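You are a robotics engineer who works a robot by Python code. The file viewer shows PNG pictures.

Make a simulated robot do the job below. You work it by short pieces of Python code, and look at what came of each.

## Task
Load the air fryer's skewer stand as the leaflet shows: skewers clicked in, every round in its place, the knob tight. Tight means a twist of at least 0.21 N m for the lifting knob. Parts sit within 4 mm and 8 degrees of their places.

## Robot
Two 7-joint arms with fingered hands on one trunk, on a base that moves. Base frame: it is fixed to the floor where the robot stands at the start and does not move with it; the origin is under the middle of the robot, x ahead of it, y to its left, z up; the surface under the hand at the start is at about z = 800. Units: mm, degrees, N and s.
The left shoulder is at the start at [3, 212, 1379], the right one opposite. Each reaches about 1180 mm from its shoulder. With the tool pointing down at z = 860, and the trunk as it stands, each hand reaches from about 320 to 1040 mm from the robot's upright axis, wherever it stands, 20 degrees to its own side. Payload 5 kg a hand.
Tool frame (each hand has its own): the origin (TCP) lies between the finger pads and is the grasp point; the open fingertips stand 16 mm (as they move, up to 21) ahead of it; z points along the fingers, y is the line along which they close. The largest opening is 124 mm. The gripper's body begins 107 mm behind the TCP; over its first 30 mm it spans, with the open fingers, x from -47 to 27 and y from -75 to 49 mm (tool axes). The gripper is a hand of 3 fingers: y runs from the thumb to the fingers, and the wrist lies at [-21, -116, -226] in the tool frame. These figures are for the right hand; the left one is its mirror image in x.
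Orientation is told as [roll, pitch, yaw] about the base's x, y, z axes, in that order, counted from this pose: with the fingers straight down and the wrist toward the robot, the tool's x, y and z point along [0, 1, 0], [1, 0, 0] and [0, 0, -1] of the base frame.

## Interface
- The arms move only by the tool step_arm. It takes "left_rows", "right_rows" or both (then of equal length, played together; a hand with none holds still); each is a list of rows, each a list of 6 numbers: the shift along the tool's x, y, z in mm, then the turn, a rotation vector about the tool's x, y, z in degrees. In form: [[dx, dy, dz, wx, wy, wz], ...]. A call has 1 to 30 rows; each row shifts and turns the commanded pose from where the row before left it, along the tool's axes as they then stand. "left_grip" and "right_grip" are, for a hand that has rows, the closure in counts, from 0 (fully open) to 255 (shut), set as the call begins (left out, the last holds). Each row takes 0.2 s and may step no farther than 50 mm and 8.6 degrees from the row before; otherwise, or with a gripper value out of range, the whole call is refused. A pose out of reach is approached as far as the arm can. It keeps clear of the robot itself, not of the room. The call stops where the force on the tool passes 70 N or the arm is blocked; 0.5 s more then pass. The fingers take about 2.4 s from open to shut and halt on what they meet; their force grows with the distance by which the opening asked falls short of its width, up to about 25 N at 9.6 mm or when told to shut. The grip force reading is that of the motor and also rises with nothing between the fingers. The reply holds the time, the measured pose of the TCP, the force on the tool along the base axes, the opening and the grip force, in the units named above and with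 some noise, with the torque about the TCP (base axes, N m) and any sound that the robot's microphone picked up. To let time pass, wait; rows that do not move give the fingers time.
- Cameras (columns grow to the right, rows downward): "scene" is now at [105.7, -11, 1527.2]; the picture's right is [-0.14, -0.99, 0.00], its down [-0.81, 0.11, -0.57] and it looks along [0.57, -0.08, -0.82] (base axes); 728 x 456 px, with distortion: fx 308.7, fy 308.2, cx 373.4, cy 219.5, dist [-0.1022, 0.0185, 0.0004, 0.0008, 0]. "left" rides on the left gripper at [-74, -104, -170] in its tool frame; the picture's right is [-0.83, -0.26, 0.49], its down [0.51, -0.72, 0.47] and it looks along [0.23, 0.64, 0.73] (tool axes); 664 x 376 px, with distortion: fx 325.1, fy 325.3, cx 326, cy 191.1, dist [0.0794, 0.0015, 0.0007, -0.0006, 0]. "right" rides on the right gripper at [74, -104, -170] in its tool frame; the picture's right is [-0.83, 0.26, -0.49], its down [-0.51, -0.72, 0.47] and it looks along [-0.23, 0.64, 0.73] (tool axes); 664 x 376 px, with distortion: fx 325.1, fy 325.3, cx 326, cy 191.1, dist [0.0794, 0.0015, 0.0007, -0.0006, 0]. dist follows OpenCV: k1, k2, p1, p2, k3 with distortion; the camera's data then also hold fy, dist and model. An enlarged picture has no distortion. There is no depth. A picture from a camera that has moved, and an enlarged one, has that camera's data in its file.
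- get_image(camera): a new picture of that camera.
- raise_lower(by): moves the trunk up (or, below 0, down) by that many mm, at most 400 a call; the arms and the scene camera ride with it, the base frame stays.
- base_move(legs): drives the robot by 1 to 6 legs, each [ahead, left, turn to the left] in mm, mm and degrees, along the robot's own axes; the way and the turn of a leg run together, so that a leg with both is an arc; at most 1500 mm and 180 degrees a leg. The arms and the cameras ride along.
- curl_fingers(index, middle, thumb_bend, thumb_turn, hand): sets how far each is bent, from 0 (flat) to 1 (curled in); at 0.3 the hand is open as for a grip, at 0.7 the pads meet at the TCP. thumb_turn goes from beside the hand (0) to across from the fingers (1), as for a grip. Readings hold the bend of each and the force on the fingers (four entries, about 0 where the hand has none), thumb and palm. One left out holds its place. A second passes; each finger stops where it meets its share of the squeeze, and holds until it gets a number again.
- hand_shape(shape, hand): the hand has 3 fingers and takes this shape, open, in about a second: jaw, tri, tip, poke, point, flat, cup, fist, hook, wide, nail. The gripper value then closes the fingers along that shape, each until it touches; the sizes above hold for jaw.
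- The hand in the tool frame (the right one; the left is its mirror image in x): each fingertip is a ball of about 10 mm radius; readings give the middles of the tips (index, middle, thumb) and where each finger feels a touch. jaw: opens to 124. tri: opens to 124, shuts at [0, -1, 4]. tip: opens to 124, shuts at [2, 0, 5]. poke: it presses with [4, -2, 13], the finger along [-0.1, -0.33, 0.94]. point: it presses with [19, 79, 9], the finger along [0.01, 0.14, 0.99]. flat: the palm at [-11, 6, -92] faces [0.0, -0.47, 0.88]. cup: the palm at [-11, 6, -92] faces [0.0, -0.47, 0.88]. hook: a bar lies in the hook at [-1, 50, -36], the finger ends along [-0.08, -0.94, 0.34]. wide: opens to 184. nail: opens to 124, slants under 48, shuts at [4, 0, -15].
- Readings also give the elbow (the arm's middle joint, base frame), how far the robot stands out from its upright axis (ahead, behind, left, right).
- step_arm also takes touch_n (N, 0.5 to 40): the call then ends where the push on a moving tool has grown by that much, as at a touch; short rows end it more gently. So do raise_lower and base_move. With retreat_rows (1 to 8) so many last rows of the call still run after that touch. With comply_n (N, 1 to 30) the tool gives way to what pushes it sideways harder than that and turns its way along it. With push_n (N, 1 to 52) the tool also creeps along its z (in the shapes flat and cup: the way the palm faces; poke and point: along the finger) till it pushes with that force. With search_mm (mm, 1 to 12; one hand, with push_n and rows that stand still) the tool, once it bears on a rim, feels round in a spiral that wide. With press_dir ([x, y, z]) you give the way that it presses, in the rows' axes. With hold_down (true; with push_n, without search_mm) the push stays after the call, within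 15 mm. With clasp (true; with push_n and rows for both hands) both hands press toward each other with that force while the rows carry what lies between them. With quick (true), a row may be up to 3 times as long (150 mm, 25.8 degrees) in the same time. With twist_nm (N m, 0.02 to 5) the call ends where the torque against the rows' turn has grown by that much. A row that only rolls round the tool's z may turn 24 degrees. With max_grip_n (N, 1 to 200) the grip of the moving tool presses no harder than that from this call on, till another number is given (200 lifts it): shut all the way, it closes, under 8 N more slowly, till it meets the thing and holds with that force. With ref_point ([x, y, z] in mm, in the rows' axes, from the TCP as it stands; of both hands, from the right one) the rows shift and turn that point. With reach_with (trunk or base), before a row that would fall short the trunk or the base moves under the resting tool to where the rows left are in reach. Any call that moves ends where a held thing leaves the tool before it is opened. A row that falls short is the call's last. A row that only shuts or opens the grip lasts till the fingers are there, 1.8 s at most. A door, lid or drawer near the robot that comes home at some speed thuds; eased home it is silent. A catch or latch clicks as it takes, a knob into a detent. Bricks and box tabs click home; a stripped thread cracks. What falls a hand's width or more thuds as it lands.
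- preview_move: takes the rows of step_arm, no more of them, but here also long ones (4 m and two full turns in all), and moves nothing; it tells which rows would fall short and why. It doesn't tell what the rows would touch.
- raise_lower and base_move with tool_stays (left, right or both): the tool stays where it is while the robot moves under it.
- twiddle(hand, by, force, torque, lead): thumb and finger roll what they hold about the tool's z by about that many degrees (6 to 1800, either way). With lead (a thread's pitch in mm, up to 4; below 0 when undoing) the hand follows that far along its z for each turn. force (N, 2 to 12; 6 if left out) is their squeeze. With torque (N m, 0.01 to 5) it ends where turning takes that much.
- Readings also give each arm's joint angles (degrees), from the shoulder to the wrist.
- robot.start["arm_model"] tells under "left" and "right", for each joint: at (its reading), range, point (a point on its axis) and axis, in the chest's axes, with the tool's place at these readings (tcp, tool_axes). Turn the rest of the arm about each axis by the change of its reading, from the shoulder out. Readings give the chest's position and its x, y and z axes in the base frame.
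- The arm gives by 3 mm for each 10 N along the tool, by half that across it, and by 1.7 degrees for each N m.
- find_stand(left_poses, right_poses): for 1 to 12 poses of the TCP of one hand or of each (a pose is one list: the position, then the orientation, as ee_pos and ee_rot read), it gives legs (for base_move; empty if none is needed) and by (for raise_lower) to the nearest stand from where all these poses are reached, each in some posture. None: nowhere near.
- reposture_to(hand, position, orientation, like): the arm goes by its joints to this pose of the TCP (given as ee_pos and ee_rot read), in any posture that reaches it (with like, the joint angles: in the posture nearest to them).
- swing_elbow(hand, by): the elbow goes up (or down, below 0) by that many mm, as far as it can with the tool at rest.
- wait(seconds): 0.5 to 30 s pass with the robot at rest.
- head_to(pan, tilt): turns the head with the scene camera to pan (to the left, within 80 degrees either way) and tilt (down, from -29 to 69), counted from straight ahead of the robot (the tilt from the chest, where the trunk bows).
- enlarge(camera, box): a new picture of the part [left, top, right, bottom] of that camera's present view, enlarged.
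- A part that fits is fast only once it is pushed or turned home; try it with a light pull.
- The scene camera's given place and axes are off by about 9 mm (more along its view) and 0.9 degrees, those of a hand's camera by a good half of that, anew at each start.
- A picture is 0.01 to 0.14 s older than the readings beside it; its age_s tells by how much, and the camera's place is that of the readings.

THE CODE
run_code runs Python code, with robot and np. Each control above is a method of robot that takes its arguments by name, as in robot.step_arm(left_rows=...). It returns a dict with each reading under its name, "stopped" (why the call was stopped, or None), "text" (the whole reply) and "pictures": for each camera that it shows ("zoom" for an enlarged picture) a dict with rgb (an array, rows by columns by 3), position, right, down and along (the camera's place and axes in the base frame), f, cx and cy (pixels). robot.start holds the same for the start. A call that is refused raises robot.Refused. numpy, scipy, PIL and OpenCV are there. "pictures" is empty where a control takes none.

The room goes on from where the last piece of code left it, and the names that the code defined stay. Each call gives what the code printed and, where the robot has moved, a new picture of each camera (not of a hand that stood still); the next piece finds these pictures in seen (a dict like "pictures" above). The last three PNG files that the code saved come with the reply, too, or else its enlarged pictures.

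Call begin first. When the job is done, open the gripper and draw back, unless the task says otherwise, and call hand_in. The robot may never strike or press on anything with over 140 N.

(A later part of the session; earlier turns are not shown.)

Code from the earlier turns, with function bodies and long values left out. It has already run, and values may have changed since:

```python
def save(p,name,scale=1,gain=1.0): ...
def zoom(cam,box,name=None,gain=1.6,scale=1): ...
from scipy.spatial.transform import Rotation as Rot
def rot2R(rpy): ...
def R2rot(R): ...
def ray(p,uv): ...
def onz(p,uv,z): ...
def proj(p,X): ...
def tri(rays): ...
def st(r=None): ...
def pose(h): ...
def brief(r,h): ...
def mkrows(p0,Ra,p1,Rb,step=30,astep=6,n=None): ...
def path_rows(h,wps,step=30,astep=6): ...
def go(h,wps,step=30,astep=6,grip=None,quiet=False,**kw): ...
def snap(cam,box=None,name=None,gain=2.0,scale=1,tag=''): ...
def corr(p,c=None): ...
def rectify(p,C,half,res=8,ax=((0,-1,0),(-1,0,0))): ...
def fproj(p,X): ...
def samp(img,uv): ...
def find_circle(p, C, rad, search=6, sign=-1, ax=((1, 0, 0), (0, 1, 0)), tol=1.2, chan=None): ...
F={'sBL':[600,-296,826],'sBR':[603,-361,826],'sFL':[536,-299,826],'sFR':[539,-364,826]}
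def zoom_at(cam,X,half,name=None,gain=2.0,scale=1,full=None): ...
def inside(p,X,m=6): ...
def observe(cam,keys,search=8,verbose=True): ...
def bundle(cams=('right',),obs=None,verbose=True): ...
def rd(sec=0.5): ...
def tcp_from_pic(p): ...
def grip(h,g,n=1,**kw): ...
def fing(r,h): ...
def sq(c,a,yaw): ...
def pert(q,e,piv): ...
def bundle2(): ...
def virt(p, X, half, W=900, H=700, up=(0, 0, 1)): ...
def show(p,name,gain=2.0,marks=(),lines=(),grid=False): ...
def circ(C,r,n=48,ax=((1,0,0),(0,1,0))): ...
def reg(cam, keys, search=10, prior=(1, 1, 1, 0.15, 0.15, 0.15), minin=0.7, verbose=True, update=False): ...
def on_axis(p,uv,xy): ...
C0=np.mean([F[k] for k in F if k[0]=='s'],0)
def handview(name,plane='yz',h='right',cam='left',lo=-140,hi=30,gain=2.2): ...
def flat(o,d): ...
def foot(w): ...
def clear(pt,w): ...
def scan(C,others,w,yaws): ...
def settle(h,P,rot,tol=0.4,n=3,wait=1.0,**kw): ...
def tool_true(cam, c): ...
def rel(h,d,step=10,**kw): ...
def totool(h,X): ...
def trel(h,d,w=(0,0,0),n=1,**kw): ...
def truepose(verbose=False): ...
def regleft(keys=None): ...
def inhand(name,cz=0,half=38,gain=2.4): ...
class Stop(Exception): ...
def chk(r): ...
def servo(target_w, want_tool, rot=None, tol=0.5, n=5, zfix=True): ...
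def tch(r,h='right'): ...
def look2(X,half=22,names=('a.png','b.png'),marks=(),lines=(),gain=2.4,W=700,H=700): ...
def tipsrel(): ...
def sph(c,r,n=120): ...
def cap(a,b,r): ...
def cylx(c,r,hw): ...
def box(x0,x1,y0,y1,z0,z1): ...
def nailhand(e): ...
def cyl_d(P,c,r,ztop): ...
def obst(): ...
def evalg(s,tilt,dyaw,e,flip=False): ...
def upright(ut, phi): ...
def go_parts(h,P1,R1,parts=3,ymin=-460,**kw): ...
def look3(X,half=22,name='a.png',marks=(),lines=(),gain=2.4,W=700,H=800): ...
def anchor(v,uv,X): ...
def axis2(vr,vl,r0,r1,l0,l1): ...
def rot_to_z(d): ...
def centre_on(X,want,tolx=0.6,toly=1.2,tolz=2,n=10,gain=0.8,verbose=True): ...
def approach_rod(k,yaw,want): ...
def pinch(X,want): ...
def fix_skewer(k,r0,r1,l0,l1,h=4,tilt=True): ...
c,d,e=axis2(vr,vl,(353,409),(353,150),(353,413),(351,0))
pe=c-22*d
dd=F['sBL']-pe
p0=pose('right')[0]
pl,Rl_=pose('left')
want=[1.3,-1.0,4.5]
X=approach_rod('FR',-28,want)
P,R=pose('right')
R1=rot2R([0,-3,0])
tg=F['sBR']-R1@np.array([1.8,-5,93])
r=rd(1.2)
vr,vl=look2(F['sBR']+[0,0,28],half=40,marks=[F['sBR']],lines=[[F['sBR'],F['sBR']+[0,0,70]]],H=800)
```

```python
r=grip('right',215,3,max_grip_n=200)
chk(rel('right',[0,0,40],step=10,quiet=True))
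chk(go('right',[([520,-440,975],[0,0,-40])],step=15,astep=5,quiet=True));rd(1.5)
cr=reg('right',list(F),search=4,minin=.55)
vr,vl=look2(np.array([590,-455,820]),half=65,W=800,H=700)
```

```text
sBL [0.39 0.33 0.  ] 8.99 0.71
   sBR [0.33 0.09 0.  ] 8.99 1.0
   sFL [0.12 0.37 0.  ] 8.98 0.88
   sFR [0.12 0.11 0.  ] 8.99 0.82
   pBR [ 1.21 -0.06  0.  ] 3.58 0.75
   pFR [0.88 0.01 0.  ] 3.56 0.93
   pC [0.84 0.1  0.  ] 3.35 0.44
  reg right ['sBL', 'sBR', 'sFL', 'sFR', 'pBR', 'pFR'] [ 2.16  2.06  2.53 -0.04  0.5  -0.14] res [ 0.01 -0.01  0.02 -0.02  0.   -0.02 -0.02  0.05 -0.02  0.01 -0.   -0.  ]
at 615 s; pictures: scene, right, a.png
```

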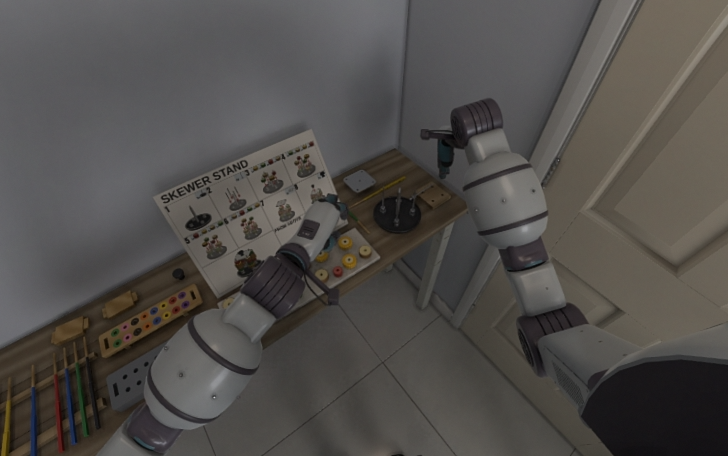

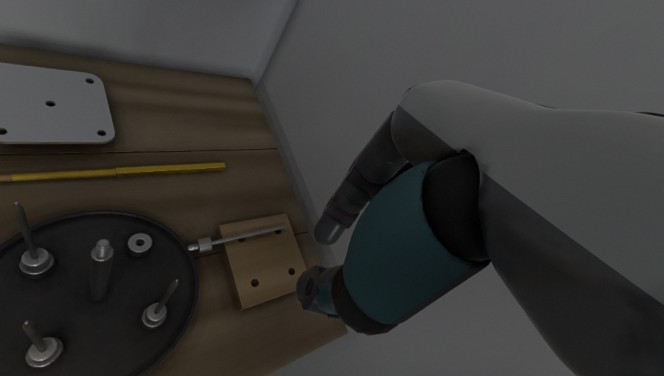

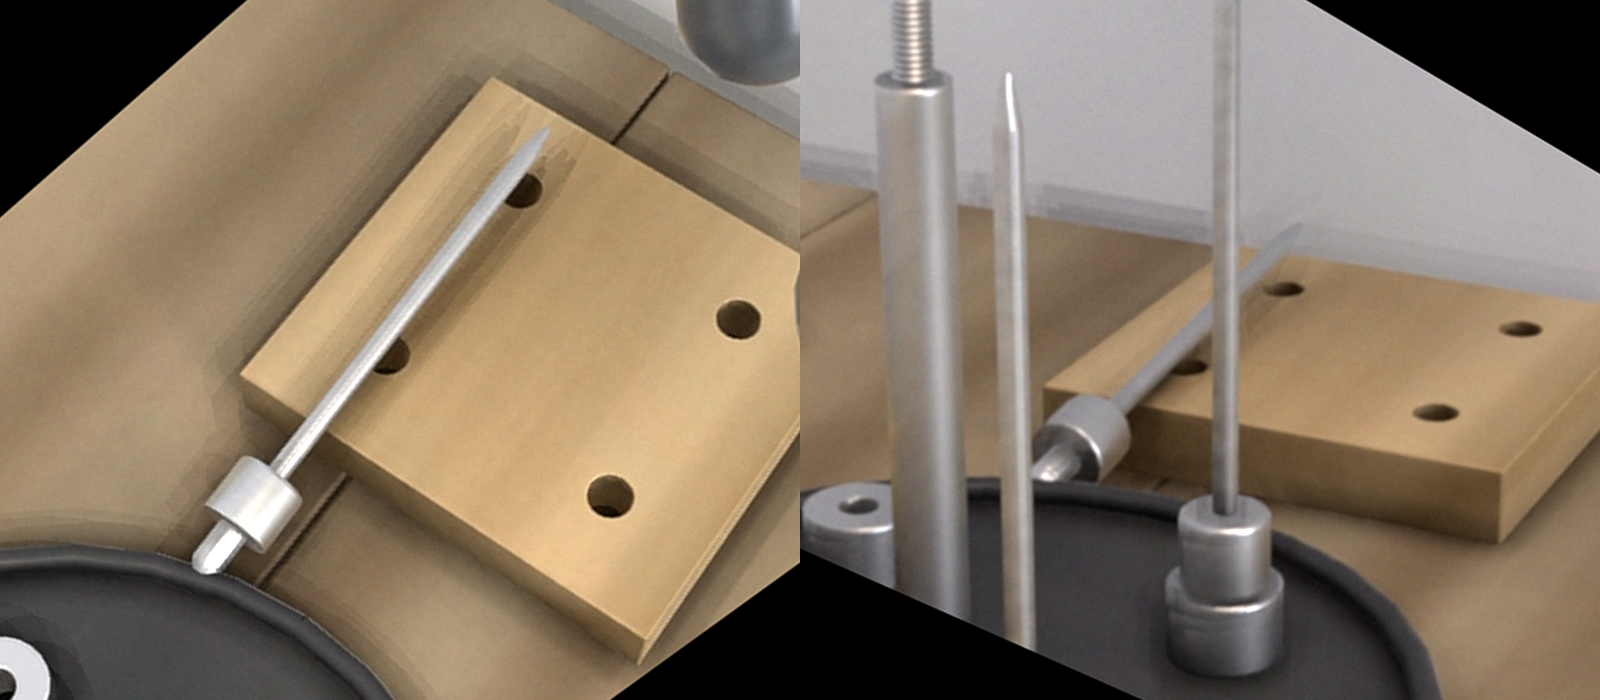

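```python
sk_tip,e1=tri([ray(vr,(548,130)),ray(vl,(500,226))]);cb,e2=tri([ray(vr,(236,522)),ray(vl,(268,450))]);ct,e3=tri([ray(vr,(276,478)),ray(vl,(311,415))])
print(sk_tip,e1,cb,e2,ct,e3,np.linalg.norm(sk_tip-cb))
u=(sk_tip-cb);u/=np.linalg.norm(u);sk_peg=sk_tip-108.5*u
a_=np.array([u[0],u[1],0]);a_/=np.linalg.norm(a_);n_=np.array([-a_[1],a_[0],0])
print(u,np.degrees(np.arctan2(u[1],u[0])),np.degrees(np.arcsin(u[2])))
for uv in [(241,377),(494,78),(644,641),(610,496),(738,319),(388,356),(521,190)]: print(uv,onz(vr,uv,816.5))
Q=sk_tip-45*u;print('Q',Q)
Rl=np.stack([-a_,n_,[0,0,-1]],1)@Rot.from_euler('y',-2,degrees=True).as_matrix()
Pg=np.array([Q[0],Q[1],816.5])-Rl@np.array([4.3,0,-6]);print(Pg,R2rot(Rl),'wrist',Pg+Rl@np.array([-21,-116,-226]))
```

```text
[ 594.92 -507.53  826.94] [0.14347698454836488, 0.143476984548563] [ 592.81 -410.83  816.52] [0.0442480364678257, 0.04424803646775974] [ 590.87 -421.18  819.74] [0.8199765726658371, 0.8199765726658631] 97.28324360960183
[ 0.02 -0.99  0.11] -88.75230791728575 6.150130076836617
(241, 377) [ 611.   -433.74  816.5 ]
(494, 78) [ 614.46 -517.28  816.5 ]
(644, 641) [ 522.35 -437.39  816.5 ]
(610, 496) [ 542.87 -456.27  816.5 ]
(738, 319) [ 544.79 -501.05  816.5 ]
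(388, 356) [ 592.13 -454.07  816.5 ]
(521, 190) [ 594.27 -499.04  816.5 ]
Q [ 593.94 -462.8   822.12]
[ 594.04 -467.3   810.65] [-2.    0.    1.25] wrist [ 478.35 -482.93 1037.25]
at 615 s; pictures: none, as the robot has not moved
```

```python
Rl=np.stack([-a_,n_,[0,0,-1]],1)@Rot.from_euler('y',-5,degrees=True).as_matrix()
Pg=np.array([Q[0],Q[1],816.5])-Rl@np.array([4.3,-0.5,-6])
r=st(robot.hand_shape(shape='nail',hand='right'));r=grip('right',226,4);tch(r)
chk(go('right',[(Pg+[0,0,150],Rl)],step=15,astep=4,quiet=True,touch_n=4));rd(1.2)
P,R=truepose();p0=pose('right')[0]
r=chk(go('right',[(p0+Pg+[0,0,130]-P,Rl),(p0+Pg+[0,0,14]-P,None)],step=5,touch_n=2));rd(1.2)
vr,vl=look2(Q+[0,0,10],half=45,marks=[Q]);o=tipsrel();P,R=truepose();print(P-Pg,R2rot(R))
```

```text
t 619.4 None ff [0.0, 0.1, 0.0, 0.0, 0.0, 0.1] tips [[4.7, 17.1, -14.0], [-13.2, -3.7, -56.4], [2.3, -18.0, -15.9]] touch None F [0.09, -0.16, 0.15] 
t=630.3 stop=None pos=[594.4, -467.8, 824.8] rot=[-4.9, 0.3, 1.3] F=[-0.3, 0.6, 0.1] T=[-0.02, 0.02, 0.02] w=14.3 ff=0.1 elbow=[69.1, -309.2, 1008.2]
   extra {"right joints allow a turn about the tool's z of": [160.0, -80.0]}
[ -0.91  17.64  17.33   1.36 -17.45  19.54]
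[ 0.02 -0.17 15.05] [-4.87  0.18  1.32]
at 632 s; pictures: scene, right, a.png
```

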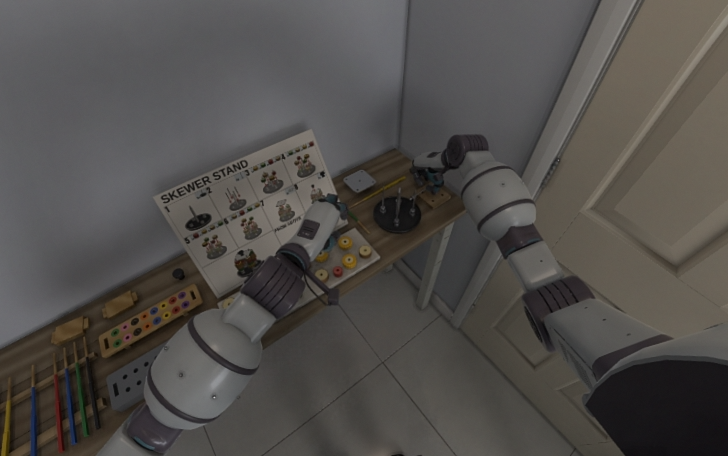

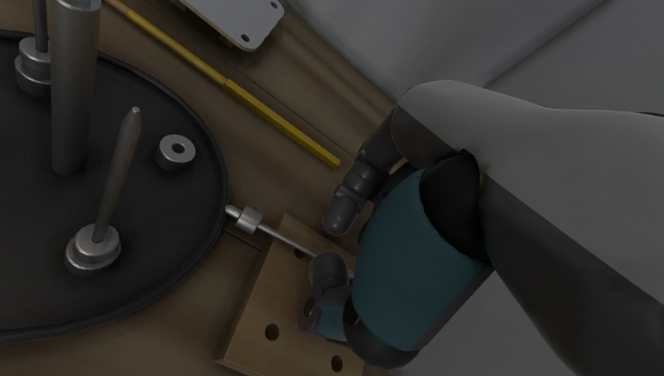

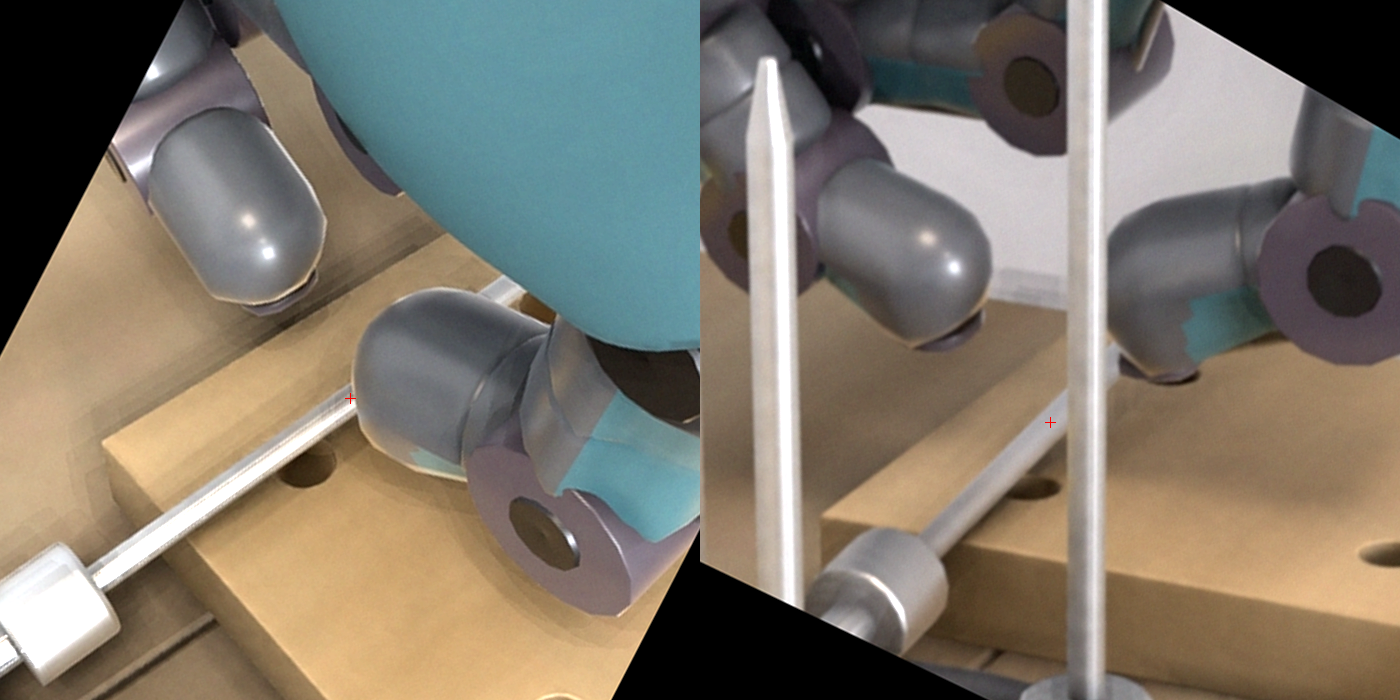

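```python
r=rel('right',[0,0,-21],step=1,touch_n=1.5);r=rd(0.5);tch(r)
P0,R0_=pose('right');pd=[float(x) for x in R0_.T@np.array([0,0,-1.])]
r=st(robot.step_arm(right_rows=[[0]*6]*4,push_n=2,press_dir=pd));brief(r,'right');tch(r)
r=st(robot.step_arm(right_rows=[[0]*6]*8,push_n=2,press_dir=pd,right_grip=255,max_grip_n=5));tch(r)
r=rel('right',[0,0,4],step=1.5,quiet=True);tch(r)
for f in [9,14,20]:
    r=grip('right',255,4,max_grip_n=f);r=rd(0.5);tch(r)
r=rel('right',[0,0,8],step=1.5,quiet=True);r=rd(1.5);tch(r)
vr,vl=look2(Q+[0,15,12],half=55,marks=[sk_tip,sk_peg])
```

```text
t=635.5 stop=stopped in row 18 (right hand): the force on the tool changed by as much as was asked; the commanded pose now lies on the row's line, as far along as the tool got pos=[593.5, -467.8, 810.4] rot=[-4.9, 0.3, 1.3] F=[-0.5, -0.3, 1.1] T=[0.05, -0.01, 0.01] w=14.1 ff=0.0 elbow=[68.2, -309.7, 1007.2]
   extra {'right_touch': [[10.1, 10.2, -3.5], None, None], "right joints allow a turn about the tool's z of": [160.0, -80.0], 'stopped in row 18 (right hand)': "the force on the tool changed by as much as was asked; the commanded pose now lies on the row's line, as far along as the tool got"}
  t 636.0 None ff [1.7, 0.0, 0.1, 0.0, 0.0, 0.1] tips [[4.7, 17.1, -14.0], [-13.2, -3.7, -56.4], [2.3, -18.0, -15.9]] touch [[10.4, 11.3, -3.6], None, None] F [0.31, 0.48, 1.36] 
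t=637.0 stop=None pos=[593.3, -467.8, 810.0] rot=[-4.9, 0.2, 1.3] F=[0.6, -0.7, 1.3] T=[0.05, -0.03, -0.01] w=14.5 ff=0.1 elbow=[68.2, -309.7, 1007.2]
   extra {'left_mean force': [-0.05, 0.22, -0.01], 'right_mean force': [0.02, 0.23, 1.45], 'right_touch': [[10.0, 11.0, -5.1], None, None], "right joints allow a turn about the tool's z of": [160.0, -80.0]}
  t 637.0 None ff [2.1, 0.0, 0.1, 0.1, 0.1, 0.0] tips [[5.2, 16.1, -15.7], [-13.2, -3.7, -56.4], [2.3, -18.0, -15.9]] touch [[10.0, 11.0, -5.1], None, None] F [0.02, 0.23, 1.45] 
  t 639.4 None ff [6.3, 0.0, 0.0, 0.0, 4.4, 0.1] tips [[7.1, 8.4, -14.5], [-13.7, -3.9, -68.6], [3.0, -10.0, -17.5]] touch [[5.6, 0.4, -8.5], None, [1.7, -1.8, -8.9]] F [0.4, -0.04, 1.53] 
  t 640.2 None ff [3.3, 0.1, 0.1, 0.0, 3.2, 0.0] tips [[7.3, 7.3, -14.9], [-13.7, -3.9, -68.6], [3.0, -10.0, -17.5]] touch [[3.9, -0.1, -9.0], None, [3.0, -2.8, -9.2]] F None 
  t 641.6 None ff [4.9, 0.0, 0.0, 0.2, 4.4, 0.1] tips [[6.1, 8.0, -13.7], [-12.1, -3.9, -66.8], [3.0, -10.0, -17.5]] touch [[3.0, -0.9, -7.3], None, [2.7, -2.0, -9.5]] F [-0.23, -0.32, 0.01] 
  t 643.0 None ff [5.0, 0.0, 0.1, 0.1, 4.6, 0.0] tips [[6.1, 8.0, -13.7], [-12.9, -3.8, -64.8], [3.0, -10.0, -17.5]] touch [[3.1, -0.4, -8.4], None, [2.8, -1.6, -9.6]] F [-0.07, -0.1, -0.14] 
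  t 644.4 None ff [5.0, 0.0, 0.0, 0.0, 4.6, 0.0] tips [[6.1, 8.0, -13.7], [-12.9, -5.2, -64.2], [3.0, -10.0, -17.5]] touch [[2.9, -0.3, -7.2], None, [2.6, -1.7, -9.3]] F [-0.03, -0.12, 0.25] 
  t 647.4 None ff [18.3, 0.1, 0.0, 0.0, 25.0, 0.0] tips [[11.7, 6.0, -15.4], [-12.7, -4.9, -68.2], [2.8, -8.6, -16.0]] touch [[5.8, 0.4, -6.7], None, [7.8, -1.8, -8.6]] F [0.2, -0.27, -0.09]
at 647 s; pictures: scene, right, a.png
```

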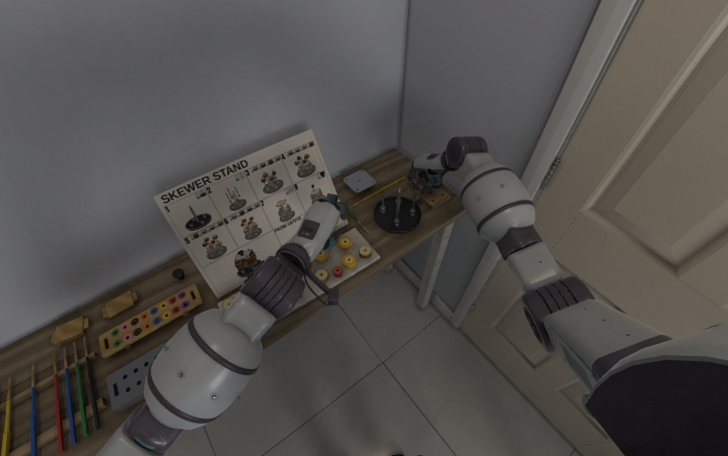

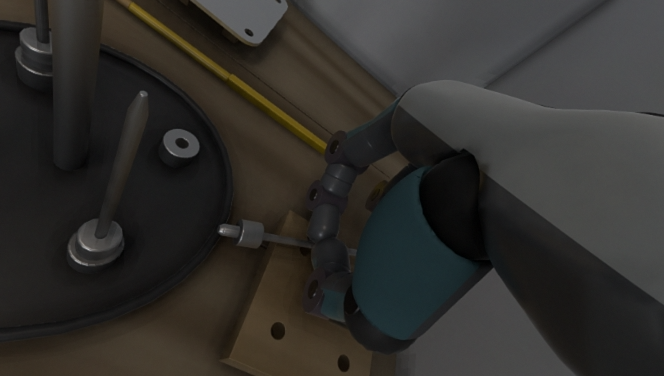

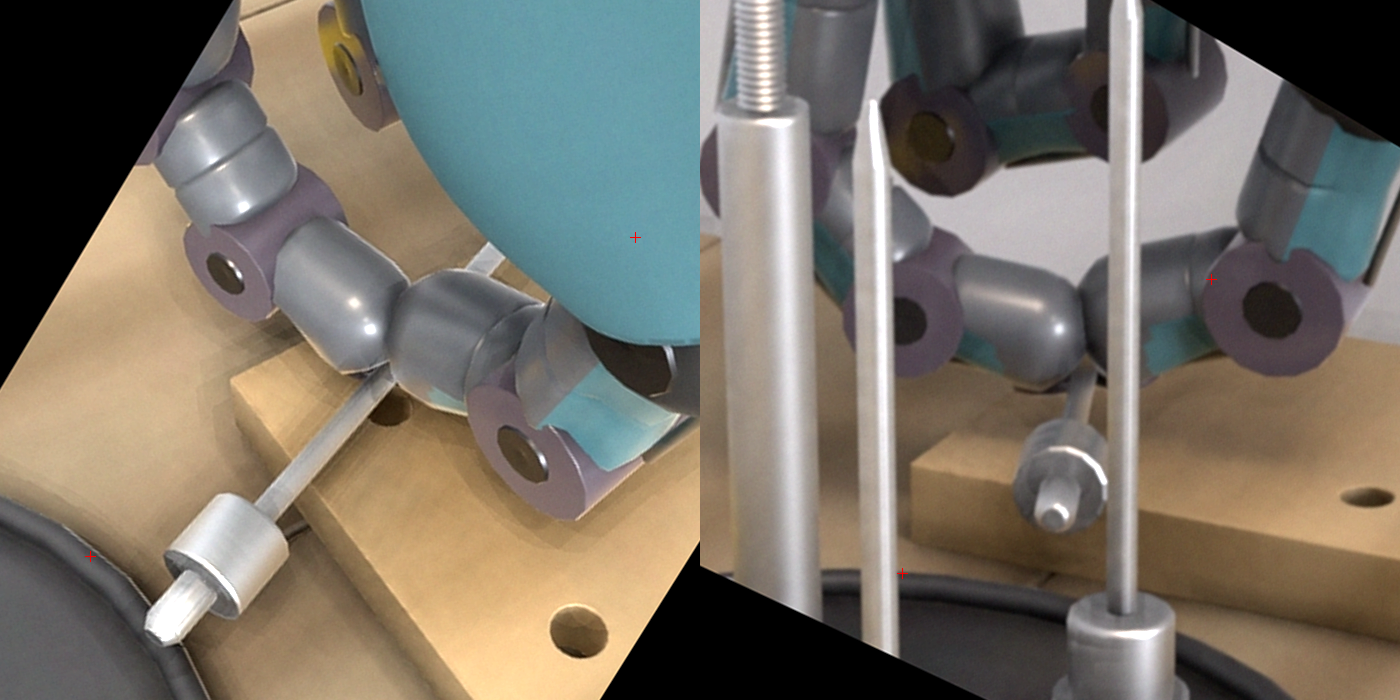

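```python
r=grip('right',255,4,max_grip_n=13);tch(r);print(r['right_finger_force'])
r=rd(1);tch(r)
for d,w in [([0,0,-2],[0,0,0]),([0,0,0],[0,0,6]),([0,0,0],[0,0,-12]),([0,0,0],[0,0,6]),([0,0,-3],[0,0,0])]:
    r=trel('right',d,w,n=4);tch(r);print('   ',r['right_finger_force'],r['right_grip_width'])
r=rd(1)
vr,vl=look2(Q+[0,15,15],half=55,marks=[sk_tip,sk_peg])
```

```text
t 648.6 None ff [17.8, 0.0, 0.1, 0.0, 21.8, 0.1] tips [[7.5, 6.6, -14.9], [-12.3, -3.9, -63.8], [0.5, -9.0, -16.9]] touch [[1.9, 0.3, -7.5], None, [4.5, -2.7, -8.9]] F [0.31, -0.32, -0.2] 
5.0
  t 649.6 None ff [17.7, 0.0, 0.0, 0.1, 21.8, 0.1] tips [[7.5, 6.6, -14.9], [-12.3, -3.9, -63.8], [0.5, -9.0, -16.9]] touch [[2.1, 0.0, -8.4], None, [4.8, -3.0, -9.1]] F [0.04, 0.02, -0.24] 
  t 650.6 None ff [17.7, 0.1, 0.1, 0.1, 21.8, 0.0] tips [[7.5, 6.6, -14.9], [-12.3, -3.9, -63.8], [0.5, -9.0, -16.9]] touch [[2.3, 0.0, -8.2], None, [5.0, -2.9, -9.2]] F None 
    4.4 0.0
  t 651.7 None ff [17.1, 0.1, 0.0, 0.0, 21.2, 0.1] tips [[7.5, 6.6, -14.9], [-12.3, -3.9, -63.8], [0.5, -9.0, -16.9]] touch [[1.4, 0.3, -8.2], None, [5.3, -3.0, -9.8]] F None 
    5.0 0.0
  t 652.7 None ff [16.2, 0.0, 0.1, 0.0, 20.1, 0.0] tips [[7.5, 6.6, -14.9], [-12.3, -3.9, -63.8], [0.5, -9.0, -16.9]] touch [[2.2, -0.6, -7.5], None, [4.8, -2.5, -9.1]] F None 
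    5.0 0.0
  t 653.9 None ff [15.9, 0.0, 0.0, 0.0, 19.7, 0.0] tips [[7.5, 6.6, -14.9], [-12.3, -3.9, -63.8], [0.5, -9.0, -16.9]] touch [[2.2, 0.3, -8.0], None, [4.9, -2.6, -8.6]] F None 
    5.0 0.0
  t 655.0 None ff [15.8, 0.1, 0.1, 0.0, 19.7, 0.1] tips [[7.5, 6.6, -14.9], [-12.3, -3.9, -63.8], [0.5, -9.0, -16.9]] touch [[2.1, -0.4, -7.9], None, [4.7, -3.2, -8.8]] F None 
    5.2 0.0
at 656 s; pictures: scene, right, a.png
```

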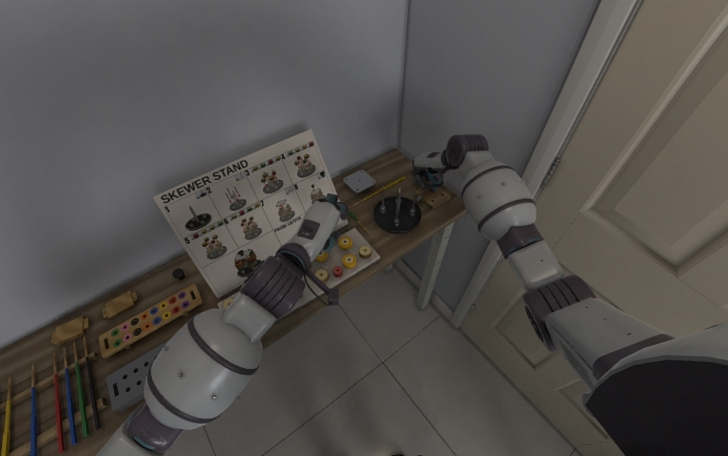

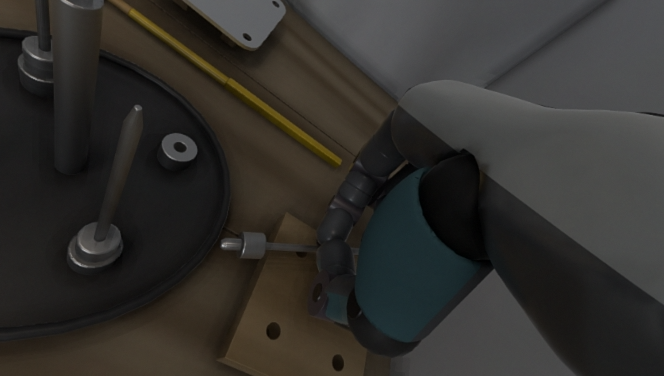

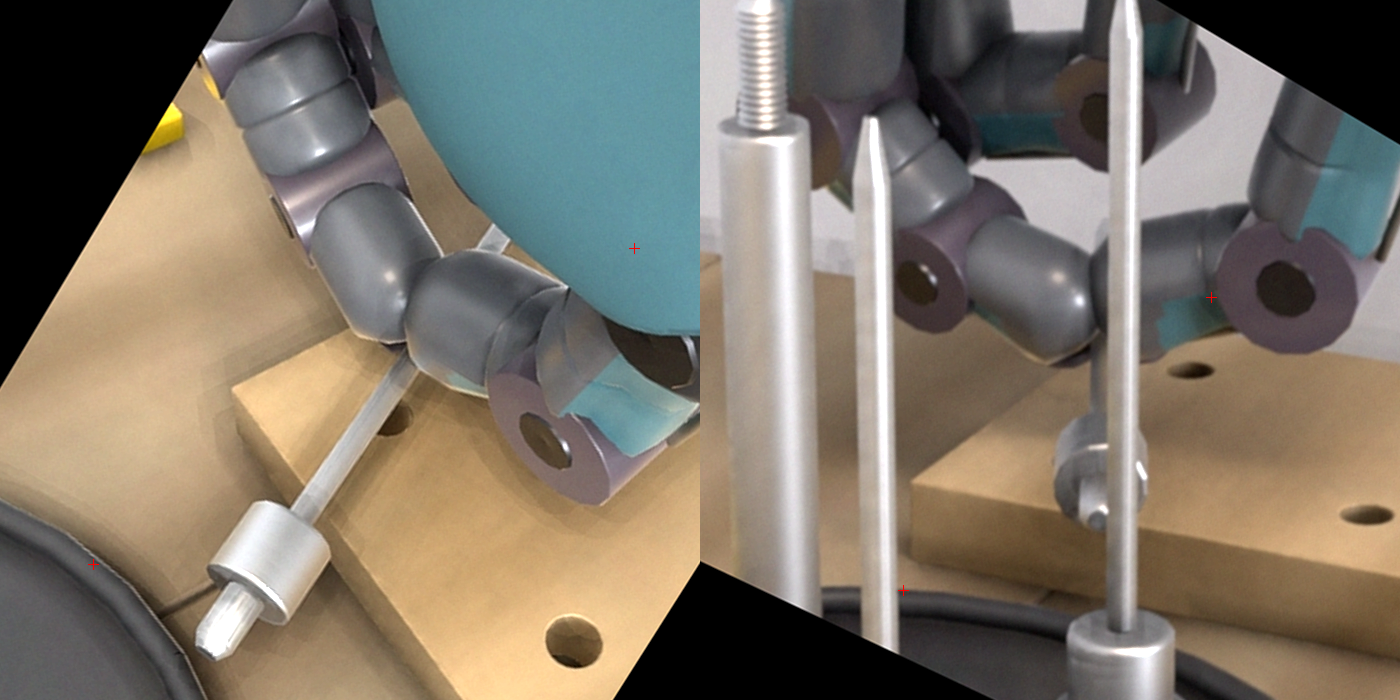

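```python
P,R=truepose()
pe,e=tri([ray(vr,(213,650)),ray(vl,(398,517))]);pe_t=R.T@(pe-P);pin_t=np.array([3.4,-1.6,-8.7])
ut=pin_t-pe_t;print(pe,e,pe_t,np.linalg.norm(ut));ut/=np.linalg.norm(ut);uw=R@ut;print(ut,uw,np.degrees(np.arctan2(uw[1],uw[0])),np.degrees(np.arcsin(uw[2])))
# wanted: rod azimuth -105, sloping -3.5 deg toward the tip
az=np.radians(-105);uw2=np.array([np.cos(az),np.sin(az),-0.045]);uw2/=np.linalg.norm(uw2)
Rz=Rot.from_euler('z',az-np.arctan2(uw[1],uw[0])).as_matrix();u1=Rz@uw
ax=np.cross(u1,uw2);R1=Rot.from_rotvec(ax/np.linalg.norm(ax)*np.arcsin(np.linalg.norm(ax))).as_matrix()@Rz@R
colw=np.array([574,-446,823.5]);col_t=pe_t+16*ut
P1=colw-R1@col_t;print(P1,R2rot(R1),'wrist',P1+R1@np.array([-21,-116,-226]))
W=np.vstack(list(nailhand(0).values()))@R1.T+P1;print('ymin',W[:,1].min(),'zmin',W[:,2].min())
```

```text
[ 563.53 -407.26  830.03] [0.4531726088246326, 0.45317260882459953] [ 60.43 -29.29 -10.54] 63.423206136823666
[-0.9   0.44  0.03] [ 0.46 -0.89  0.04] -62.67623440785609 2.560670321156412
[ 560.4  -495.15  812.62] [ -0.26   2.62 -40.81] wrist [ 467.44 -441.29 1043.8 ]
ymin -561.363987015473 zmin 818.1172763945821
at 656 s; pictures: 2018_zoom.png, 2019_zoom.png, 2020_zoom.png
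```

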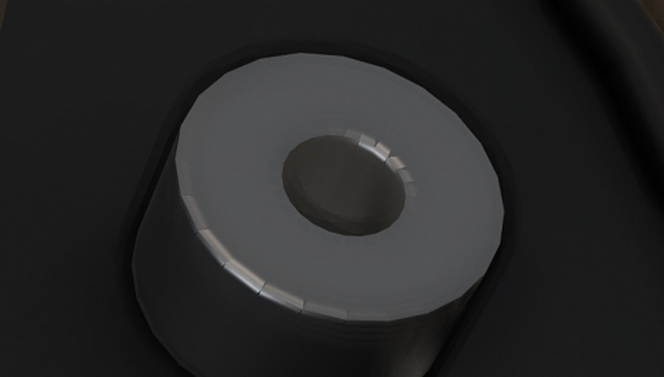

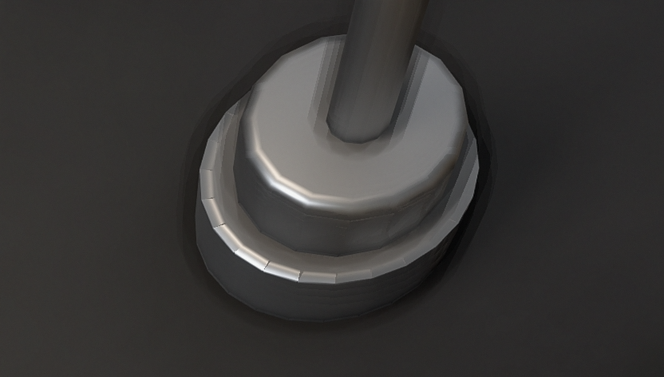

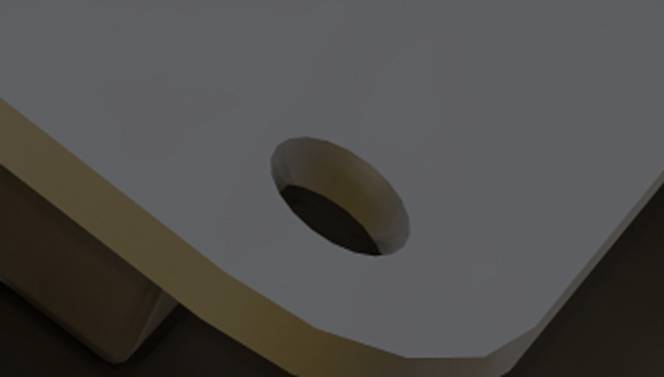

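```python
P1=P1+[0,3,0];off=pose('right')[0]-P
r=chk(go('right',[(P1+off+[0,0,14],R1)],step=3,astep=2,touch_n=3,quiet=True));tch(r)
r=rel('right',[0,0,-18],step=1,touch_n=1.0);r=rd(0.5);tch(r)
r=grip('right',228,4,max_grip_n=200);r=rd(1.5);tch(r)
Q=np.array([562,-489,820]);vr,vl=look2(np.array([567,-470,822]),half=55)
```

```text
t 660.8 None ff [14.3, 0.0, 0.0, 0.0, 18.1, 0.1] tips [[7.5, 6.6, -14.9], [-12.3, -3.9, -63.8], [0.5, -9.0, -16.9]] touch [[2.4, -0.1, -8.3], None, [4.8, -2.7, -8.9]] F None 
t=664.9 stop=stopped in row 18 (right hand): the force on the tool changed by as much as was asked; the commanded pose now lies on the row's line, as far along as the tool got pos=[559.2, -491.8, 811.4] rot=[-0.1, 2.1, -41.1] F=[0.4, -1.3, 0.7] T=[0.01, 0.01, -0.01] w=0.0 ff=4.8 elbow=[66.5, -258.3, 976.5]
   extra {'right_touch': [[2.3, 0.1, -8.2], None, [4.4, -3.2, -8.9]], "right joints allow a turn about the tool's z of": [120.0, -110.0], 'stopped in row 18 (right hand)': "the force on the tool changed by as much as was asked; the commanded pose now lies on the row's line, as far along as the tool got"}
  t 665.4 None ff [15.1, 0.0, 0.0, 0.0, 9.3, 0.1] tips [[7.5, 6.6, -14.9], [-12.3, -3.9, -63.8], [0.5, -9.0, -16.9]] touch [[2.1, 0.2, -7.8], None, [4.1, -2.3, -8.9]] F [-0.47, -0.33, 0.81] 
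  t 668.8 None ff [0.0, 0.0, 0.1, 0.0, 0.0, 0.0] tips [[5.8, 16.6, -14.3], [-11.9, -5.3, -56.8], [3.2, -18.0, -16.2]] touch None F [0.19, 0.05, -0.07]
at 669 s; pictures: scene, right, a.png
```

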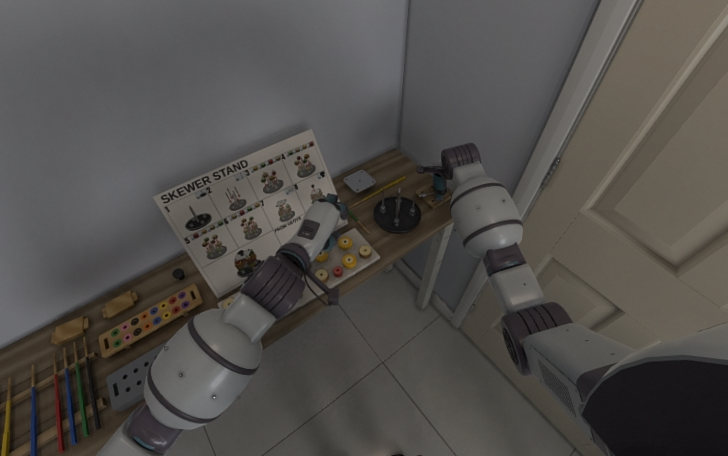

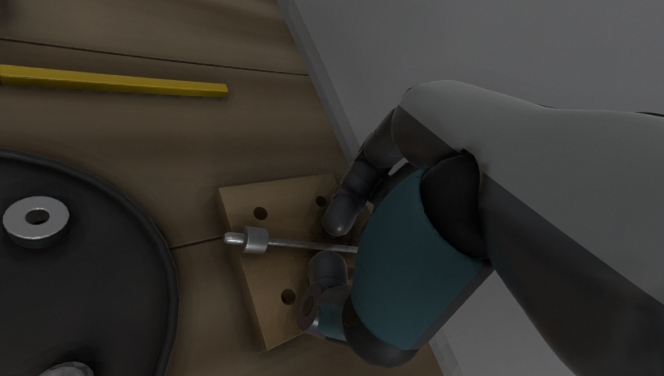

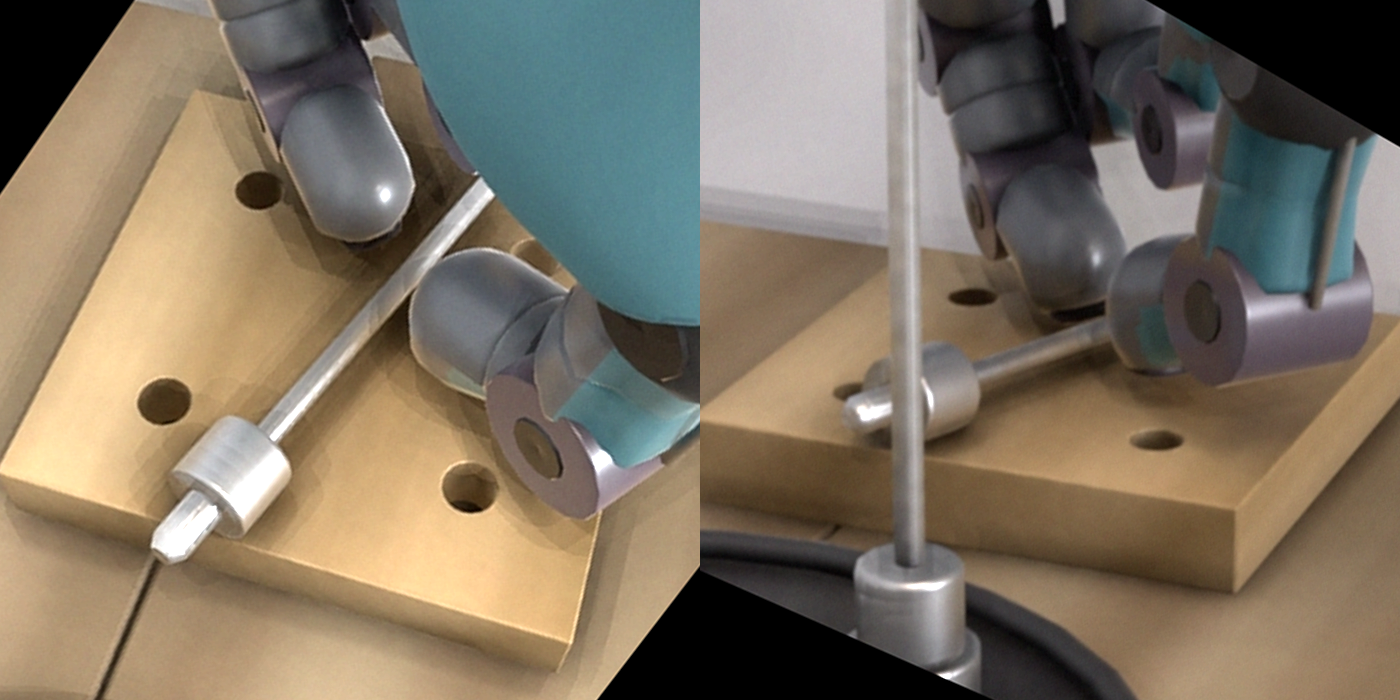

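```python
pe,e=tri([ray(vr,(166,552)),ray(vl,(156,412))]);X2=onz(vr,(482,190),818.8);print(pe,e,X2)
u=X2-pe;u/=np.linalg.norm(u);sk_peg=pe;sk_tip=pe+108.5*u
a_=np.array([u[0],u[1],0]);a_/=np.linalg.norm(a_);n_=np.array([-a_[1],a_[0],0]);print(u,np.degrees(np.arctan2(u[1],u[0])))
Q=sk_tip-50*u
Rl=np.stack([-a_,n_,[0,0,-1]],1)@Rot.from_euler('y',0,degrees=True).as_matrix()
Pg=np.array([Q[0],Q[1],816.5])-Rl@np.array([4.3,-0.8,-5.5]);print(Q,Pg,R2rot(Rl),'wrist',Pg+Rl@np.array([-21,-116,-226]))
P,R=truepose();off=pose('right')[0]-P
chk(rel('right',[0,0,14],step=3,quiet=True))
r=chk(go('right',[(Pg+off+[0,0,14],Rl)],step=3,astep=3,touch_n=3,quiet=True));rd(1)
P,R=truepose();p0=pose('right')[0];d=(Pg-P)*[1,1,0];print(d)
r=go('right',[(p0+d+[0,0,-3],None),(p0+d+[0,0,-20],None)],step=1,touch_n=1.5);r=rd(0.5);tch(r)
o=tipsrel()
P0,R0_=pose('right');pd=[float(x) for x in R0_.T@np.array([0,0,-1.])]
r=st(robot.step_arm(right_rows=[[0]*6]*4,push_n=3,press_dir=pd));tch(r)
r=st(robot.step_arm(right_rows=[[0]*6]*8,push_n=3,press_dir=pd,right_grip=255,max_grip_n=5));tch(r)
r=rel('right',[0,0,7],step=1.5,quiet=True);r=rd(1.5);tch(r)
for f in [9,13]:
    r=grip('right',255,4,max_grip_n=f);r=rd(0.5);tch(r)
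r=rel('right',[0,0,7],step=1.5,quiet=True);r=rd(1.5);tch(r)
vr,vl=look2(np.array([567,-465,828]),half=55)
```

```text
[ 579.27 -428.06  825.27] [0.04599761865398314, 0.04599761865395003] [ 557.16 -510.61  818.8 ]
[-0.26 -0.96 -0.08] -104.99090105476718
[ 564.18 -484.41  820.85] [ 563.84 -488.77  811.  ] [  0.     0.   -14.99] wrist [ 446.36 -479.05 1037.  ]
[ 0.75 -0.66 -0.  ]
t=677.8 stop=stopped in row 19 (right hand): the force on the tool changed by as much as was asked; the commanded pose now lies on the row's line, as far along as the tool got pos=[564.5, -490.1, 809.7] rot=[0.3, 0.3, -14.7] F=[-0.1, -0.4, 1.6] T=[0.01, -0.01, 0.04] w=12.7 ff=0.0 elbow=[46.1, -299.3, 993.2]
   extra {'right_touch': [[10.8, 9.4, -4.9], None, None], "right joints allow a turn about the tool's z of": [150.0, -90.0], 'stopped in row 19 (right hand)': "the force on the tool changed by as much as was asked; the commanded pose now lies on the row's line, as far along as the tool got"}
  t 678.3 None ff [2.4, 0.1, 0.0, 0.0, 0.0, 0.0] tips [[4.2, 15.7, -13.8], [-11.9, -5.3, -56.8], [3.2, -18.0, -16.2]] touch [[9.9, 10.8, -4.9], None, None] F [-0.38, 0.33, 1.81] 
[  1.18  17.32   2.75   2.36 -16.37   5.26]
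  t 679.4 None ff [2.6, 0.1, 0.0, 0.0, 0.0, 0.0] tips [[5.3, 16.9, -14.0], [-11.9, -5.3, -56.8], [3.2, -18.0, -16.2]] touch [[10.0, 11.0, -4.6], None, None] F [-0.46, 0.2, 2.66] 
  t 682.0 None ff [4.4, 0.0, 0.1, 0.0, 3.6, 0.0] tips [[5.9, 7.8, -14.7], [-11.5, -3.7, -68.2], [3.5, -11.2, -17.4]] touch [[7.0, 1.7, -10.2], None, [3.0, -3.3, -11.4]] F [0.09, -0.26, 2.6] 
  t 684.7 None ff [2.0, 0.0, 0.0, 0.1, 2.8, 0.0] tips [[7.0, 6.1, -14.7], [-11.5, -3.9, -69.9], [3.4, -8.8, -17.3]] touch [[5.0, 0.4, -9.8], None, [6.3, -2.7, -9.1]] F [-0.01, 0.15, -0.09] 
  t 686.2 None ff [3.9, 0.1, 0.0, 0.0, 4.1, 0.1] tips [[7.0, 6.1, -14.7], [-11.9, -4.5, -65.1], [3.4, -8.8, -17.3]] touch [[4.3, -0.1, -8.2], None, [6.1, -2.1, -9.3]] F [-0.11, -0.14, -0.34] 
  t 687.6 None ff [3.9, 0.0, 0.1, 0.1, 3.9, 0.0] tips [[7.0, 6.1, -14.7], [-12.1, -3.4, -64.0], [3.4, -8.8, -17.3]] touch [[3.7, 0.0, -8.6], None, [6.2, -2.9, -9.4]] F [-0.27, -0.38, -0.08] 
  t 690.4 None ff [3.7, 0.0, 0.0, 0.1, 4.0, 0.0] tips [[7.0, 6.1, -14.7], [-12.1, -3.4, -64.0], [3.4, -8.8, -17.3]] touch [[4.4, -0.1, -10.2], None, [6.4, -2.9, -9.3]] F [0.03, -0.12, -0.23]
at 690 s; pictures: scene, right, a.png
```

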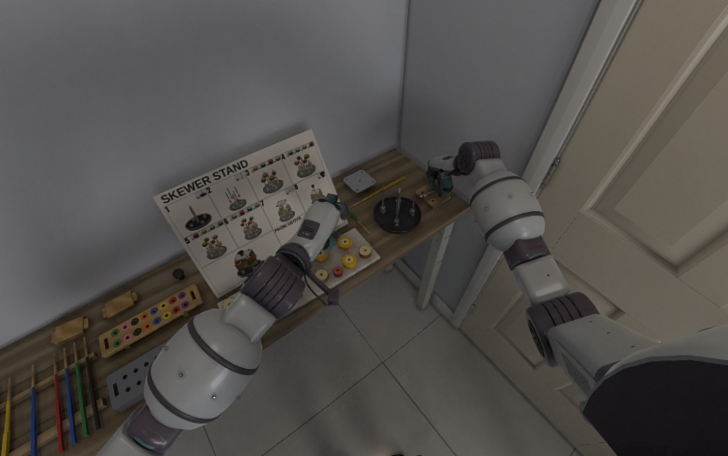

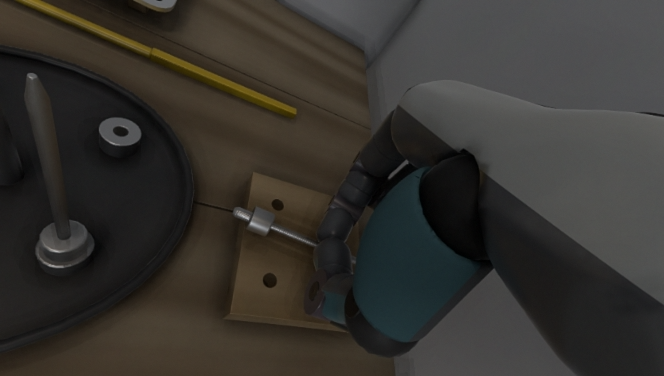

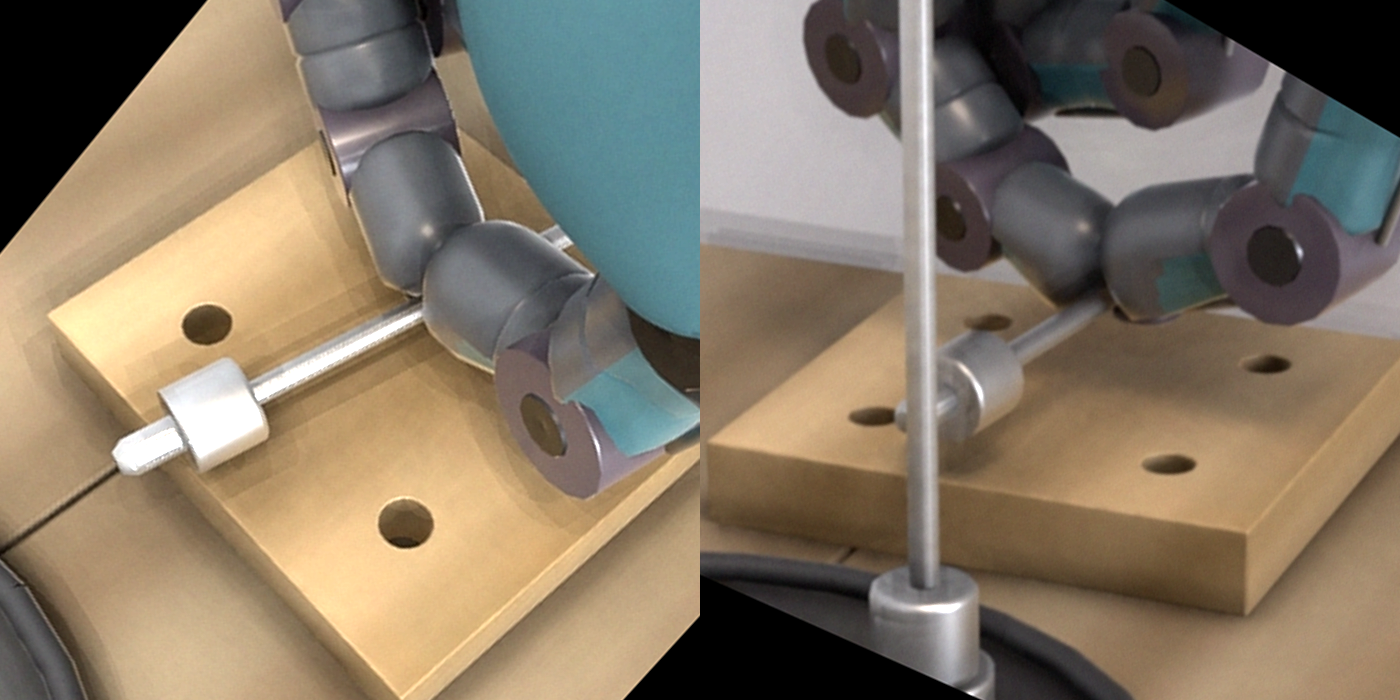

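```python
P,R=truepose()
pe,e=tri([ray(vr,(119,457)),ray(vl,(203,416))]);pe_t=R.T@(pe-P);pin_t=np.array([5.3,-1.5,-9.0])
ut=pin_t-pe_t;print(pe,e,pe_t,np.linalg.norm(ut));ut/=np.linalg.norm(ut);print(ut)
H_FL=np.array([542.8,-456.2,816.5])
HP=np.vstack(list(nailhand(0).values())+[cap([-10,-20,-130],[-21,-100,-205],38),sph([-21,-116,-226],72,300),sph([74,-104,-170],28)])
def wall_y(x): return -558-(855-x)*0.037
def clearance(Pw,Rw,pts=HP,skew=('sFL','sFR','sBL')):
    W=pts@Rw.T+Pw;c={}
    c['wall']=(W[:,1]-wall_y(W[:,0])).min()
    c['post']=cyl_d(W,C0,5.3,925)
    for k in skew:c[k]=min(cyl_d(W,F[k],1.8,923.5),cyl_d(W,F[k],9,836.3))
    m=W[:,0]>450;c['table']=(W[m,2]-805).min()
    m=(W[:,0]>518)&(W[:,0]<618)&(W[:,1]<-430)
    if m.any():c['block']=(W[m,2]-816.5).min()
    return {k:round(float(v),1) for k,v in c.items()}
for phi in(145,152,160):
    Ru=upright(ut,phi);Pu=H_FL-Ru@pe_t;print(phi,Pu,R2rot(Ru),clearance(Pu+[0,0,-10],Ru))
Ru=upright(ut,152);Pu=H_FL-Ru@pe_t
rv=Rot.from_matrix(R.T@Ru).as_rotvec()
for f in np.linspace(0,1,9):
    Rf=R@Rot.from_rotvec(rv*f).as_matrix();Pf=P+(Pu+[0,0,25]-P)*f;Pf[2]=max(Pf[2],816.5+22-(Rf@pe_t)[2])
    print(round(f,2),Pf,'peg',Pf+Rf@pe_t,clearance(Pf,Rf))
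```

```text
[ 572.61 -425.8   830.42] [0.1418331406627329, 0.1418331406627607] [62.95 -7.03 -8.07] 57.92270087006954
[-1.    0.1  -0.02]
145 [ 550.81 -460.6   879.7 ] [-89.08  -5.48  54.91] {'wall': 79.4, 'post': 50.6, 'sFL': 61.3, 'sFR': 9.2, 'sBL': 93.9, 'table': 27.7, 'block': 33.0}
152 [ 551.29 -459.59  879.7 ] [-89.08  -5.48  61.91] {'wall': 49.6, 'post': 54.0, 'sFL': 70.2, 'sFR': 15.2, 'sBL': 97.2, 'table': 27.7, 'block': 32.8}
160 [ 551.68 -458.38  879.7 ] [-89.08  -5.48  69.91] {'wall': 15.2, 'post': 58.7, 'sFL': 79.0, 'sFR': 19.1, 'sBL': 102.5, 'table': 27.7, 'block': 32.6}
0.0 [ 563.41 -488.43  830.15] peg [ 572.61 -425.78  838.5 ] {'wall': 20.7, 'post': 98.2, 'sFL': 101.9, 'sFR': 70.5, 'sBL': 140.3, 'table': 31.0, 'block': 19.5}
0.12 [ 561.89 -484.82  841.35] peg [ 563.12 -421.03  838.5 ] {'wall': 50.2, 'post': 103.2, 'sFL': 94.4, 'sFR': 67.9, 'sBL': 145.0, 'table': 39.2, 'block': 27.7}
0.25 [ 560.38 -481.22  853.17] peg [ 554.74 -419.32  838.5 ] {'wall': 73.5, 'post': 87.7, 'sFL': 100.1, 'sFR': 55.5, 'sBL': 125.2, 'table': 43.8, 'block': 32.3}
0.38 [ 558.86 -477.61  864.93] peg [ 547.86 -420.53  838.5 ] {'wall': 81.9, 'post': 66.9, 'sFL': 99.0, 'sFR': 41.9, 'sBL': 106.7, 'table': 49.1, 'block': 37.6}
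0.5 [ 557.35 -474.01  875.97] peg [ 542.78 -424.39  838.5 ] {'wall': 80.7, 'post': 51.7, 'sFL': 76.4, 'sFR': 25.7, 'sBL': 97.3, 'table': 54.9, 'block': 44.2}
0.62 [ 555.83 -470.41  885.66] peg [ 539.71 -430.49  838.5 ] {'wall': 79.4, 'post': 48.0, 'sFL': 60.1, 'sFR': 9.7, 'sBL': 96.4, 'table': 60.7, 'block': 50.2}
0.75 [ 554.32 -466.8   893.45] peg [ 538.72 -438.26  838.5 ] {'wall': 78.1, 'post': 48.6, 'sFL': 58.9, 'sFR': 7.3, 'sBL': 97.9, 'table': 66.5, 'block': 55.3}
0.88 [ 552.8 -463.2  898.9] peg [ 539.8  -447.06  838.5 ] {'wall': 71.6, 'post': 52.1, 'sFL': 65.0, 'sFR': 10.8, 'sBL': 99.3, 'table': 64.0, 'block': 60.3}
1.0 [ 551.29 -459.59  904.7 ] peg [ 542.8 -456.2  841.5] {'wall': 49.6, 'post': 54.0, 'sFL': 72.1, 'sFR': 15.2, 'sBL': 101.9, 'table': 62.8, 'block': 67.8}
at 690 s; pictures: 2091_zoom.png, 2092_zoom.png
```

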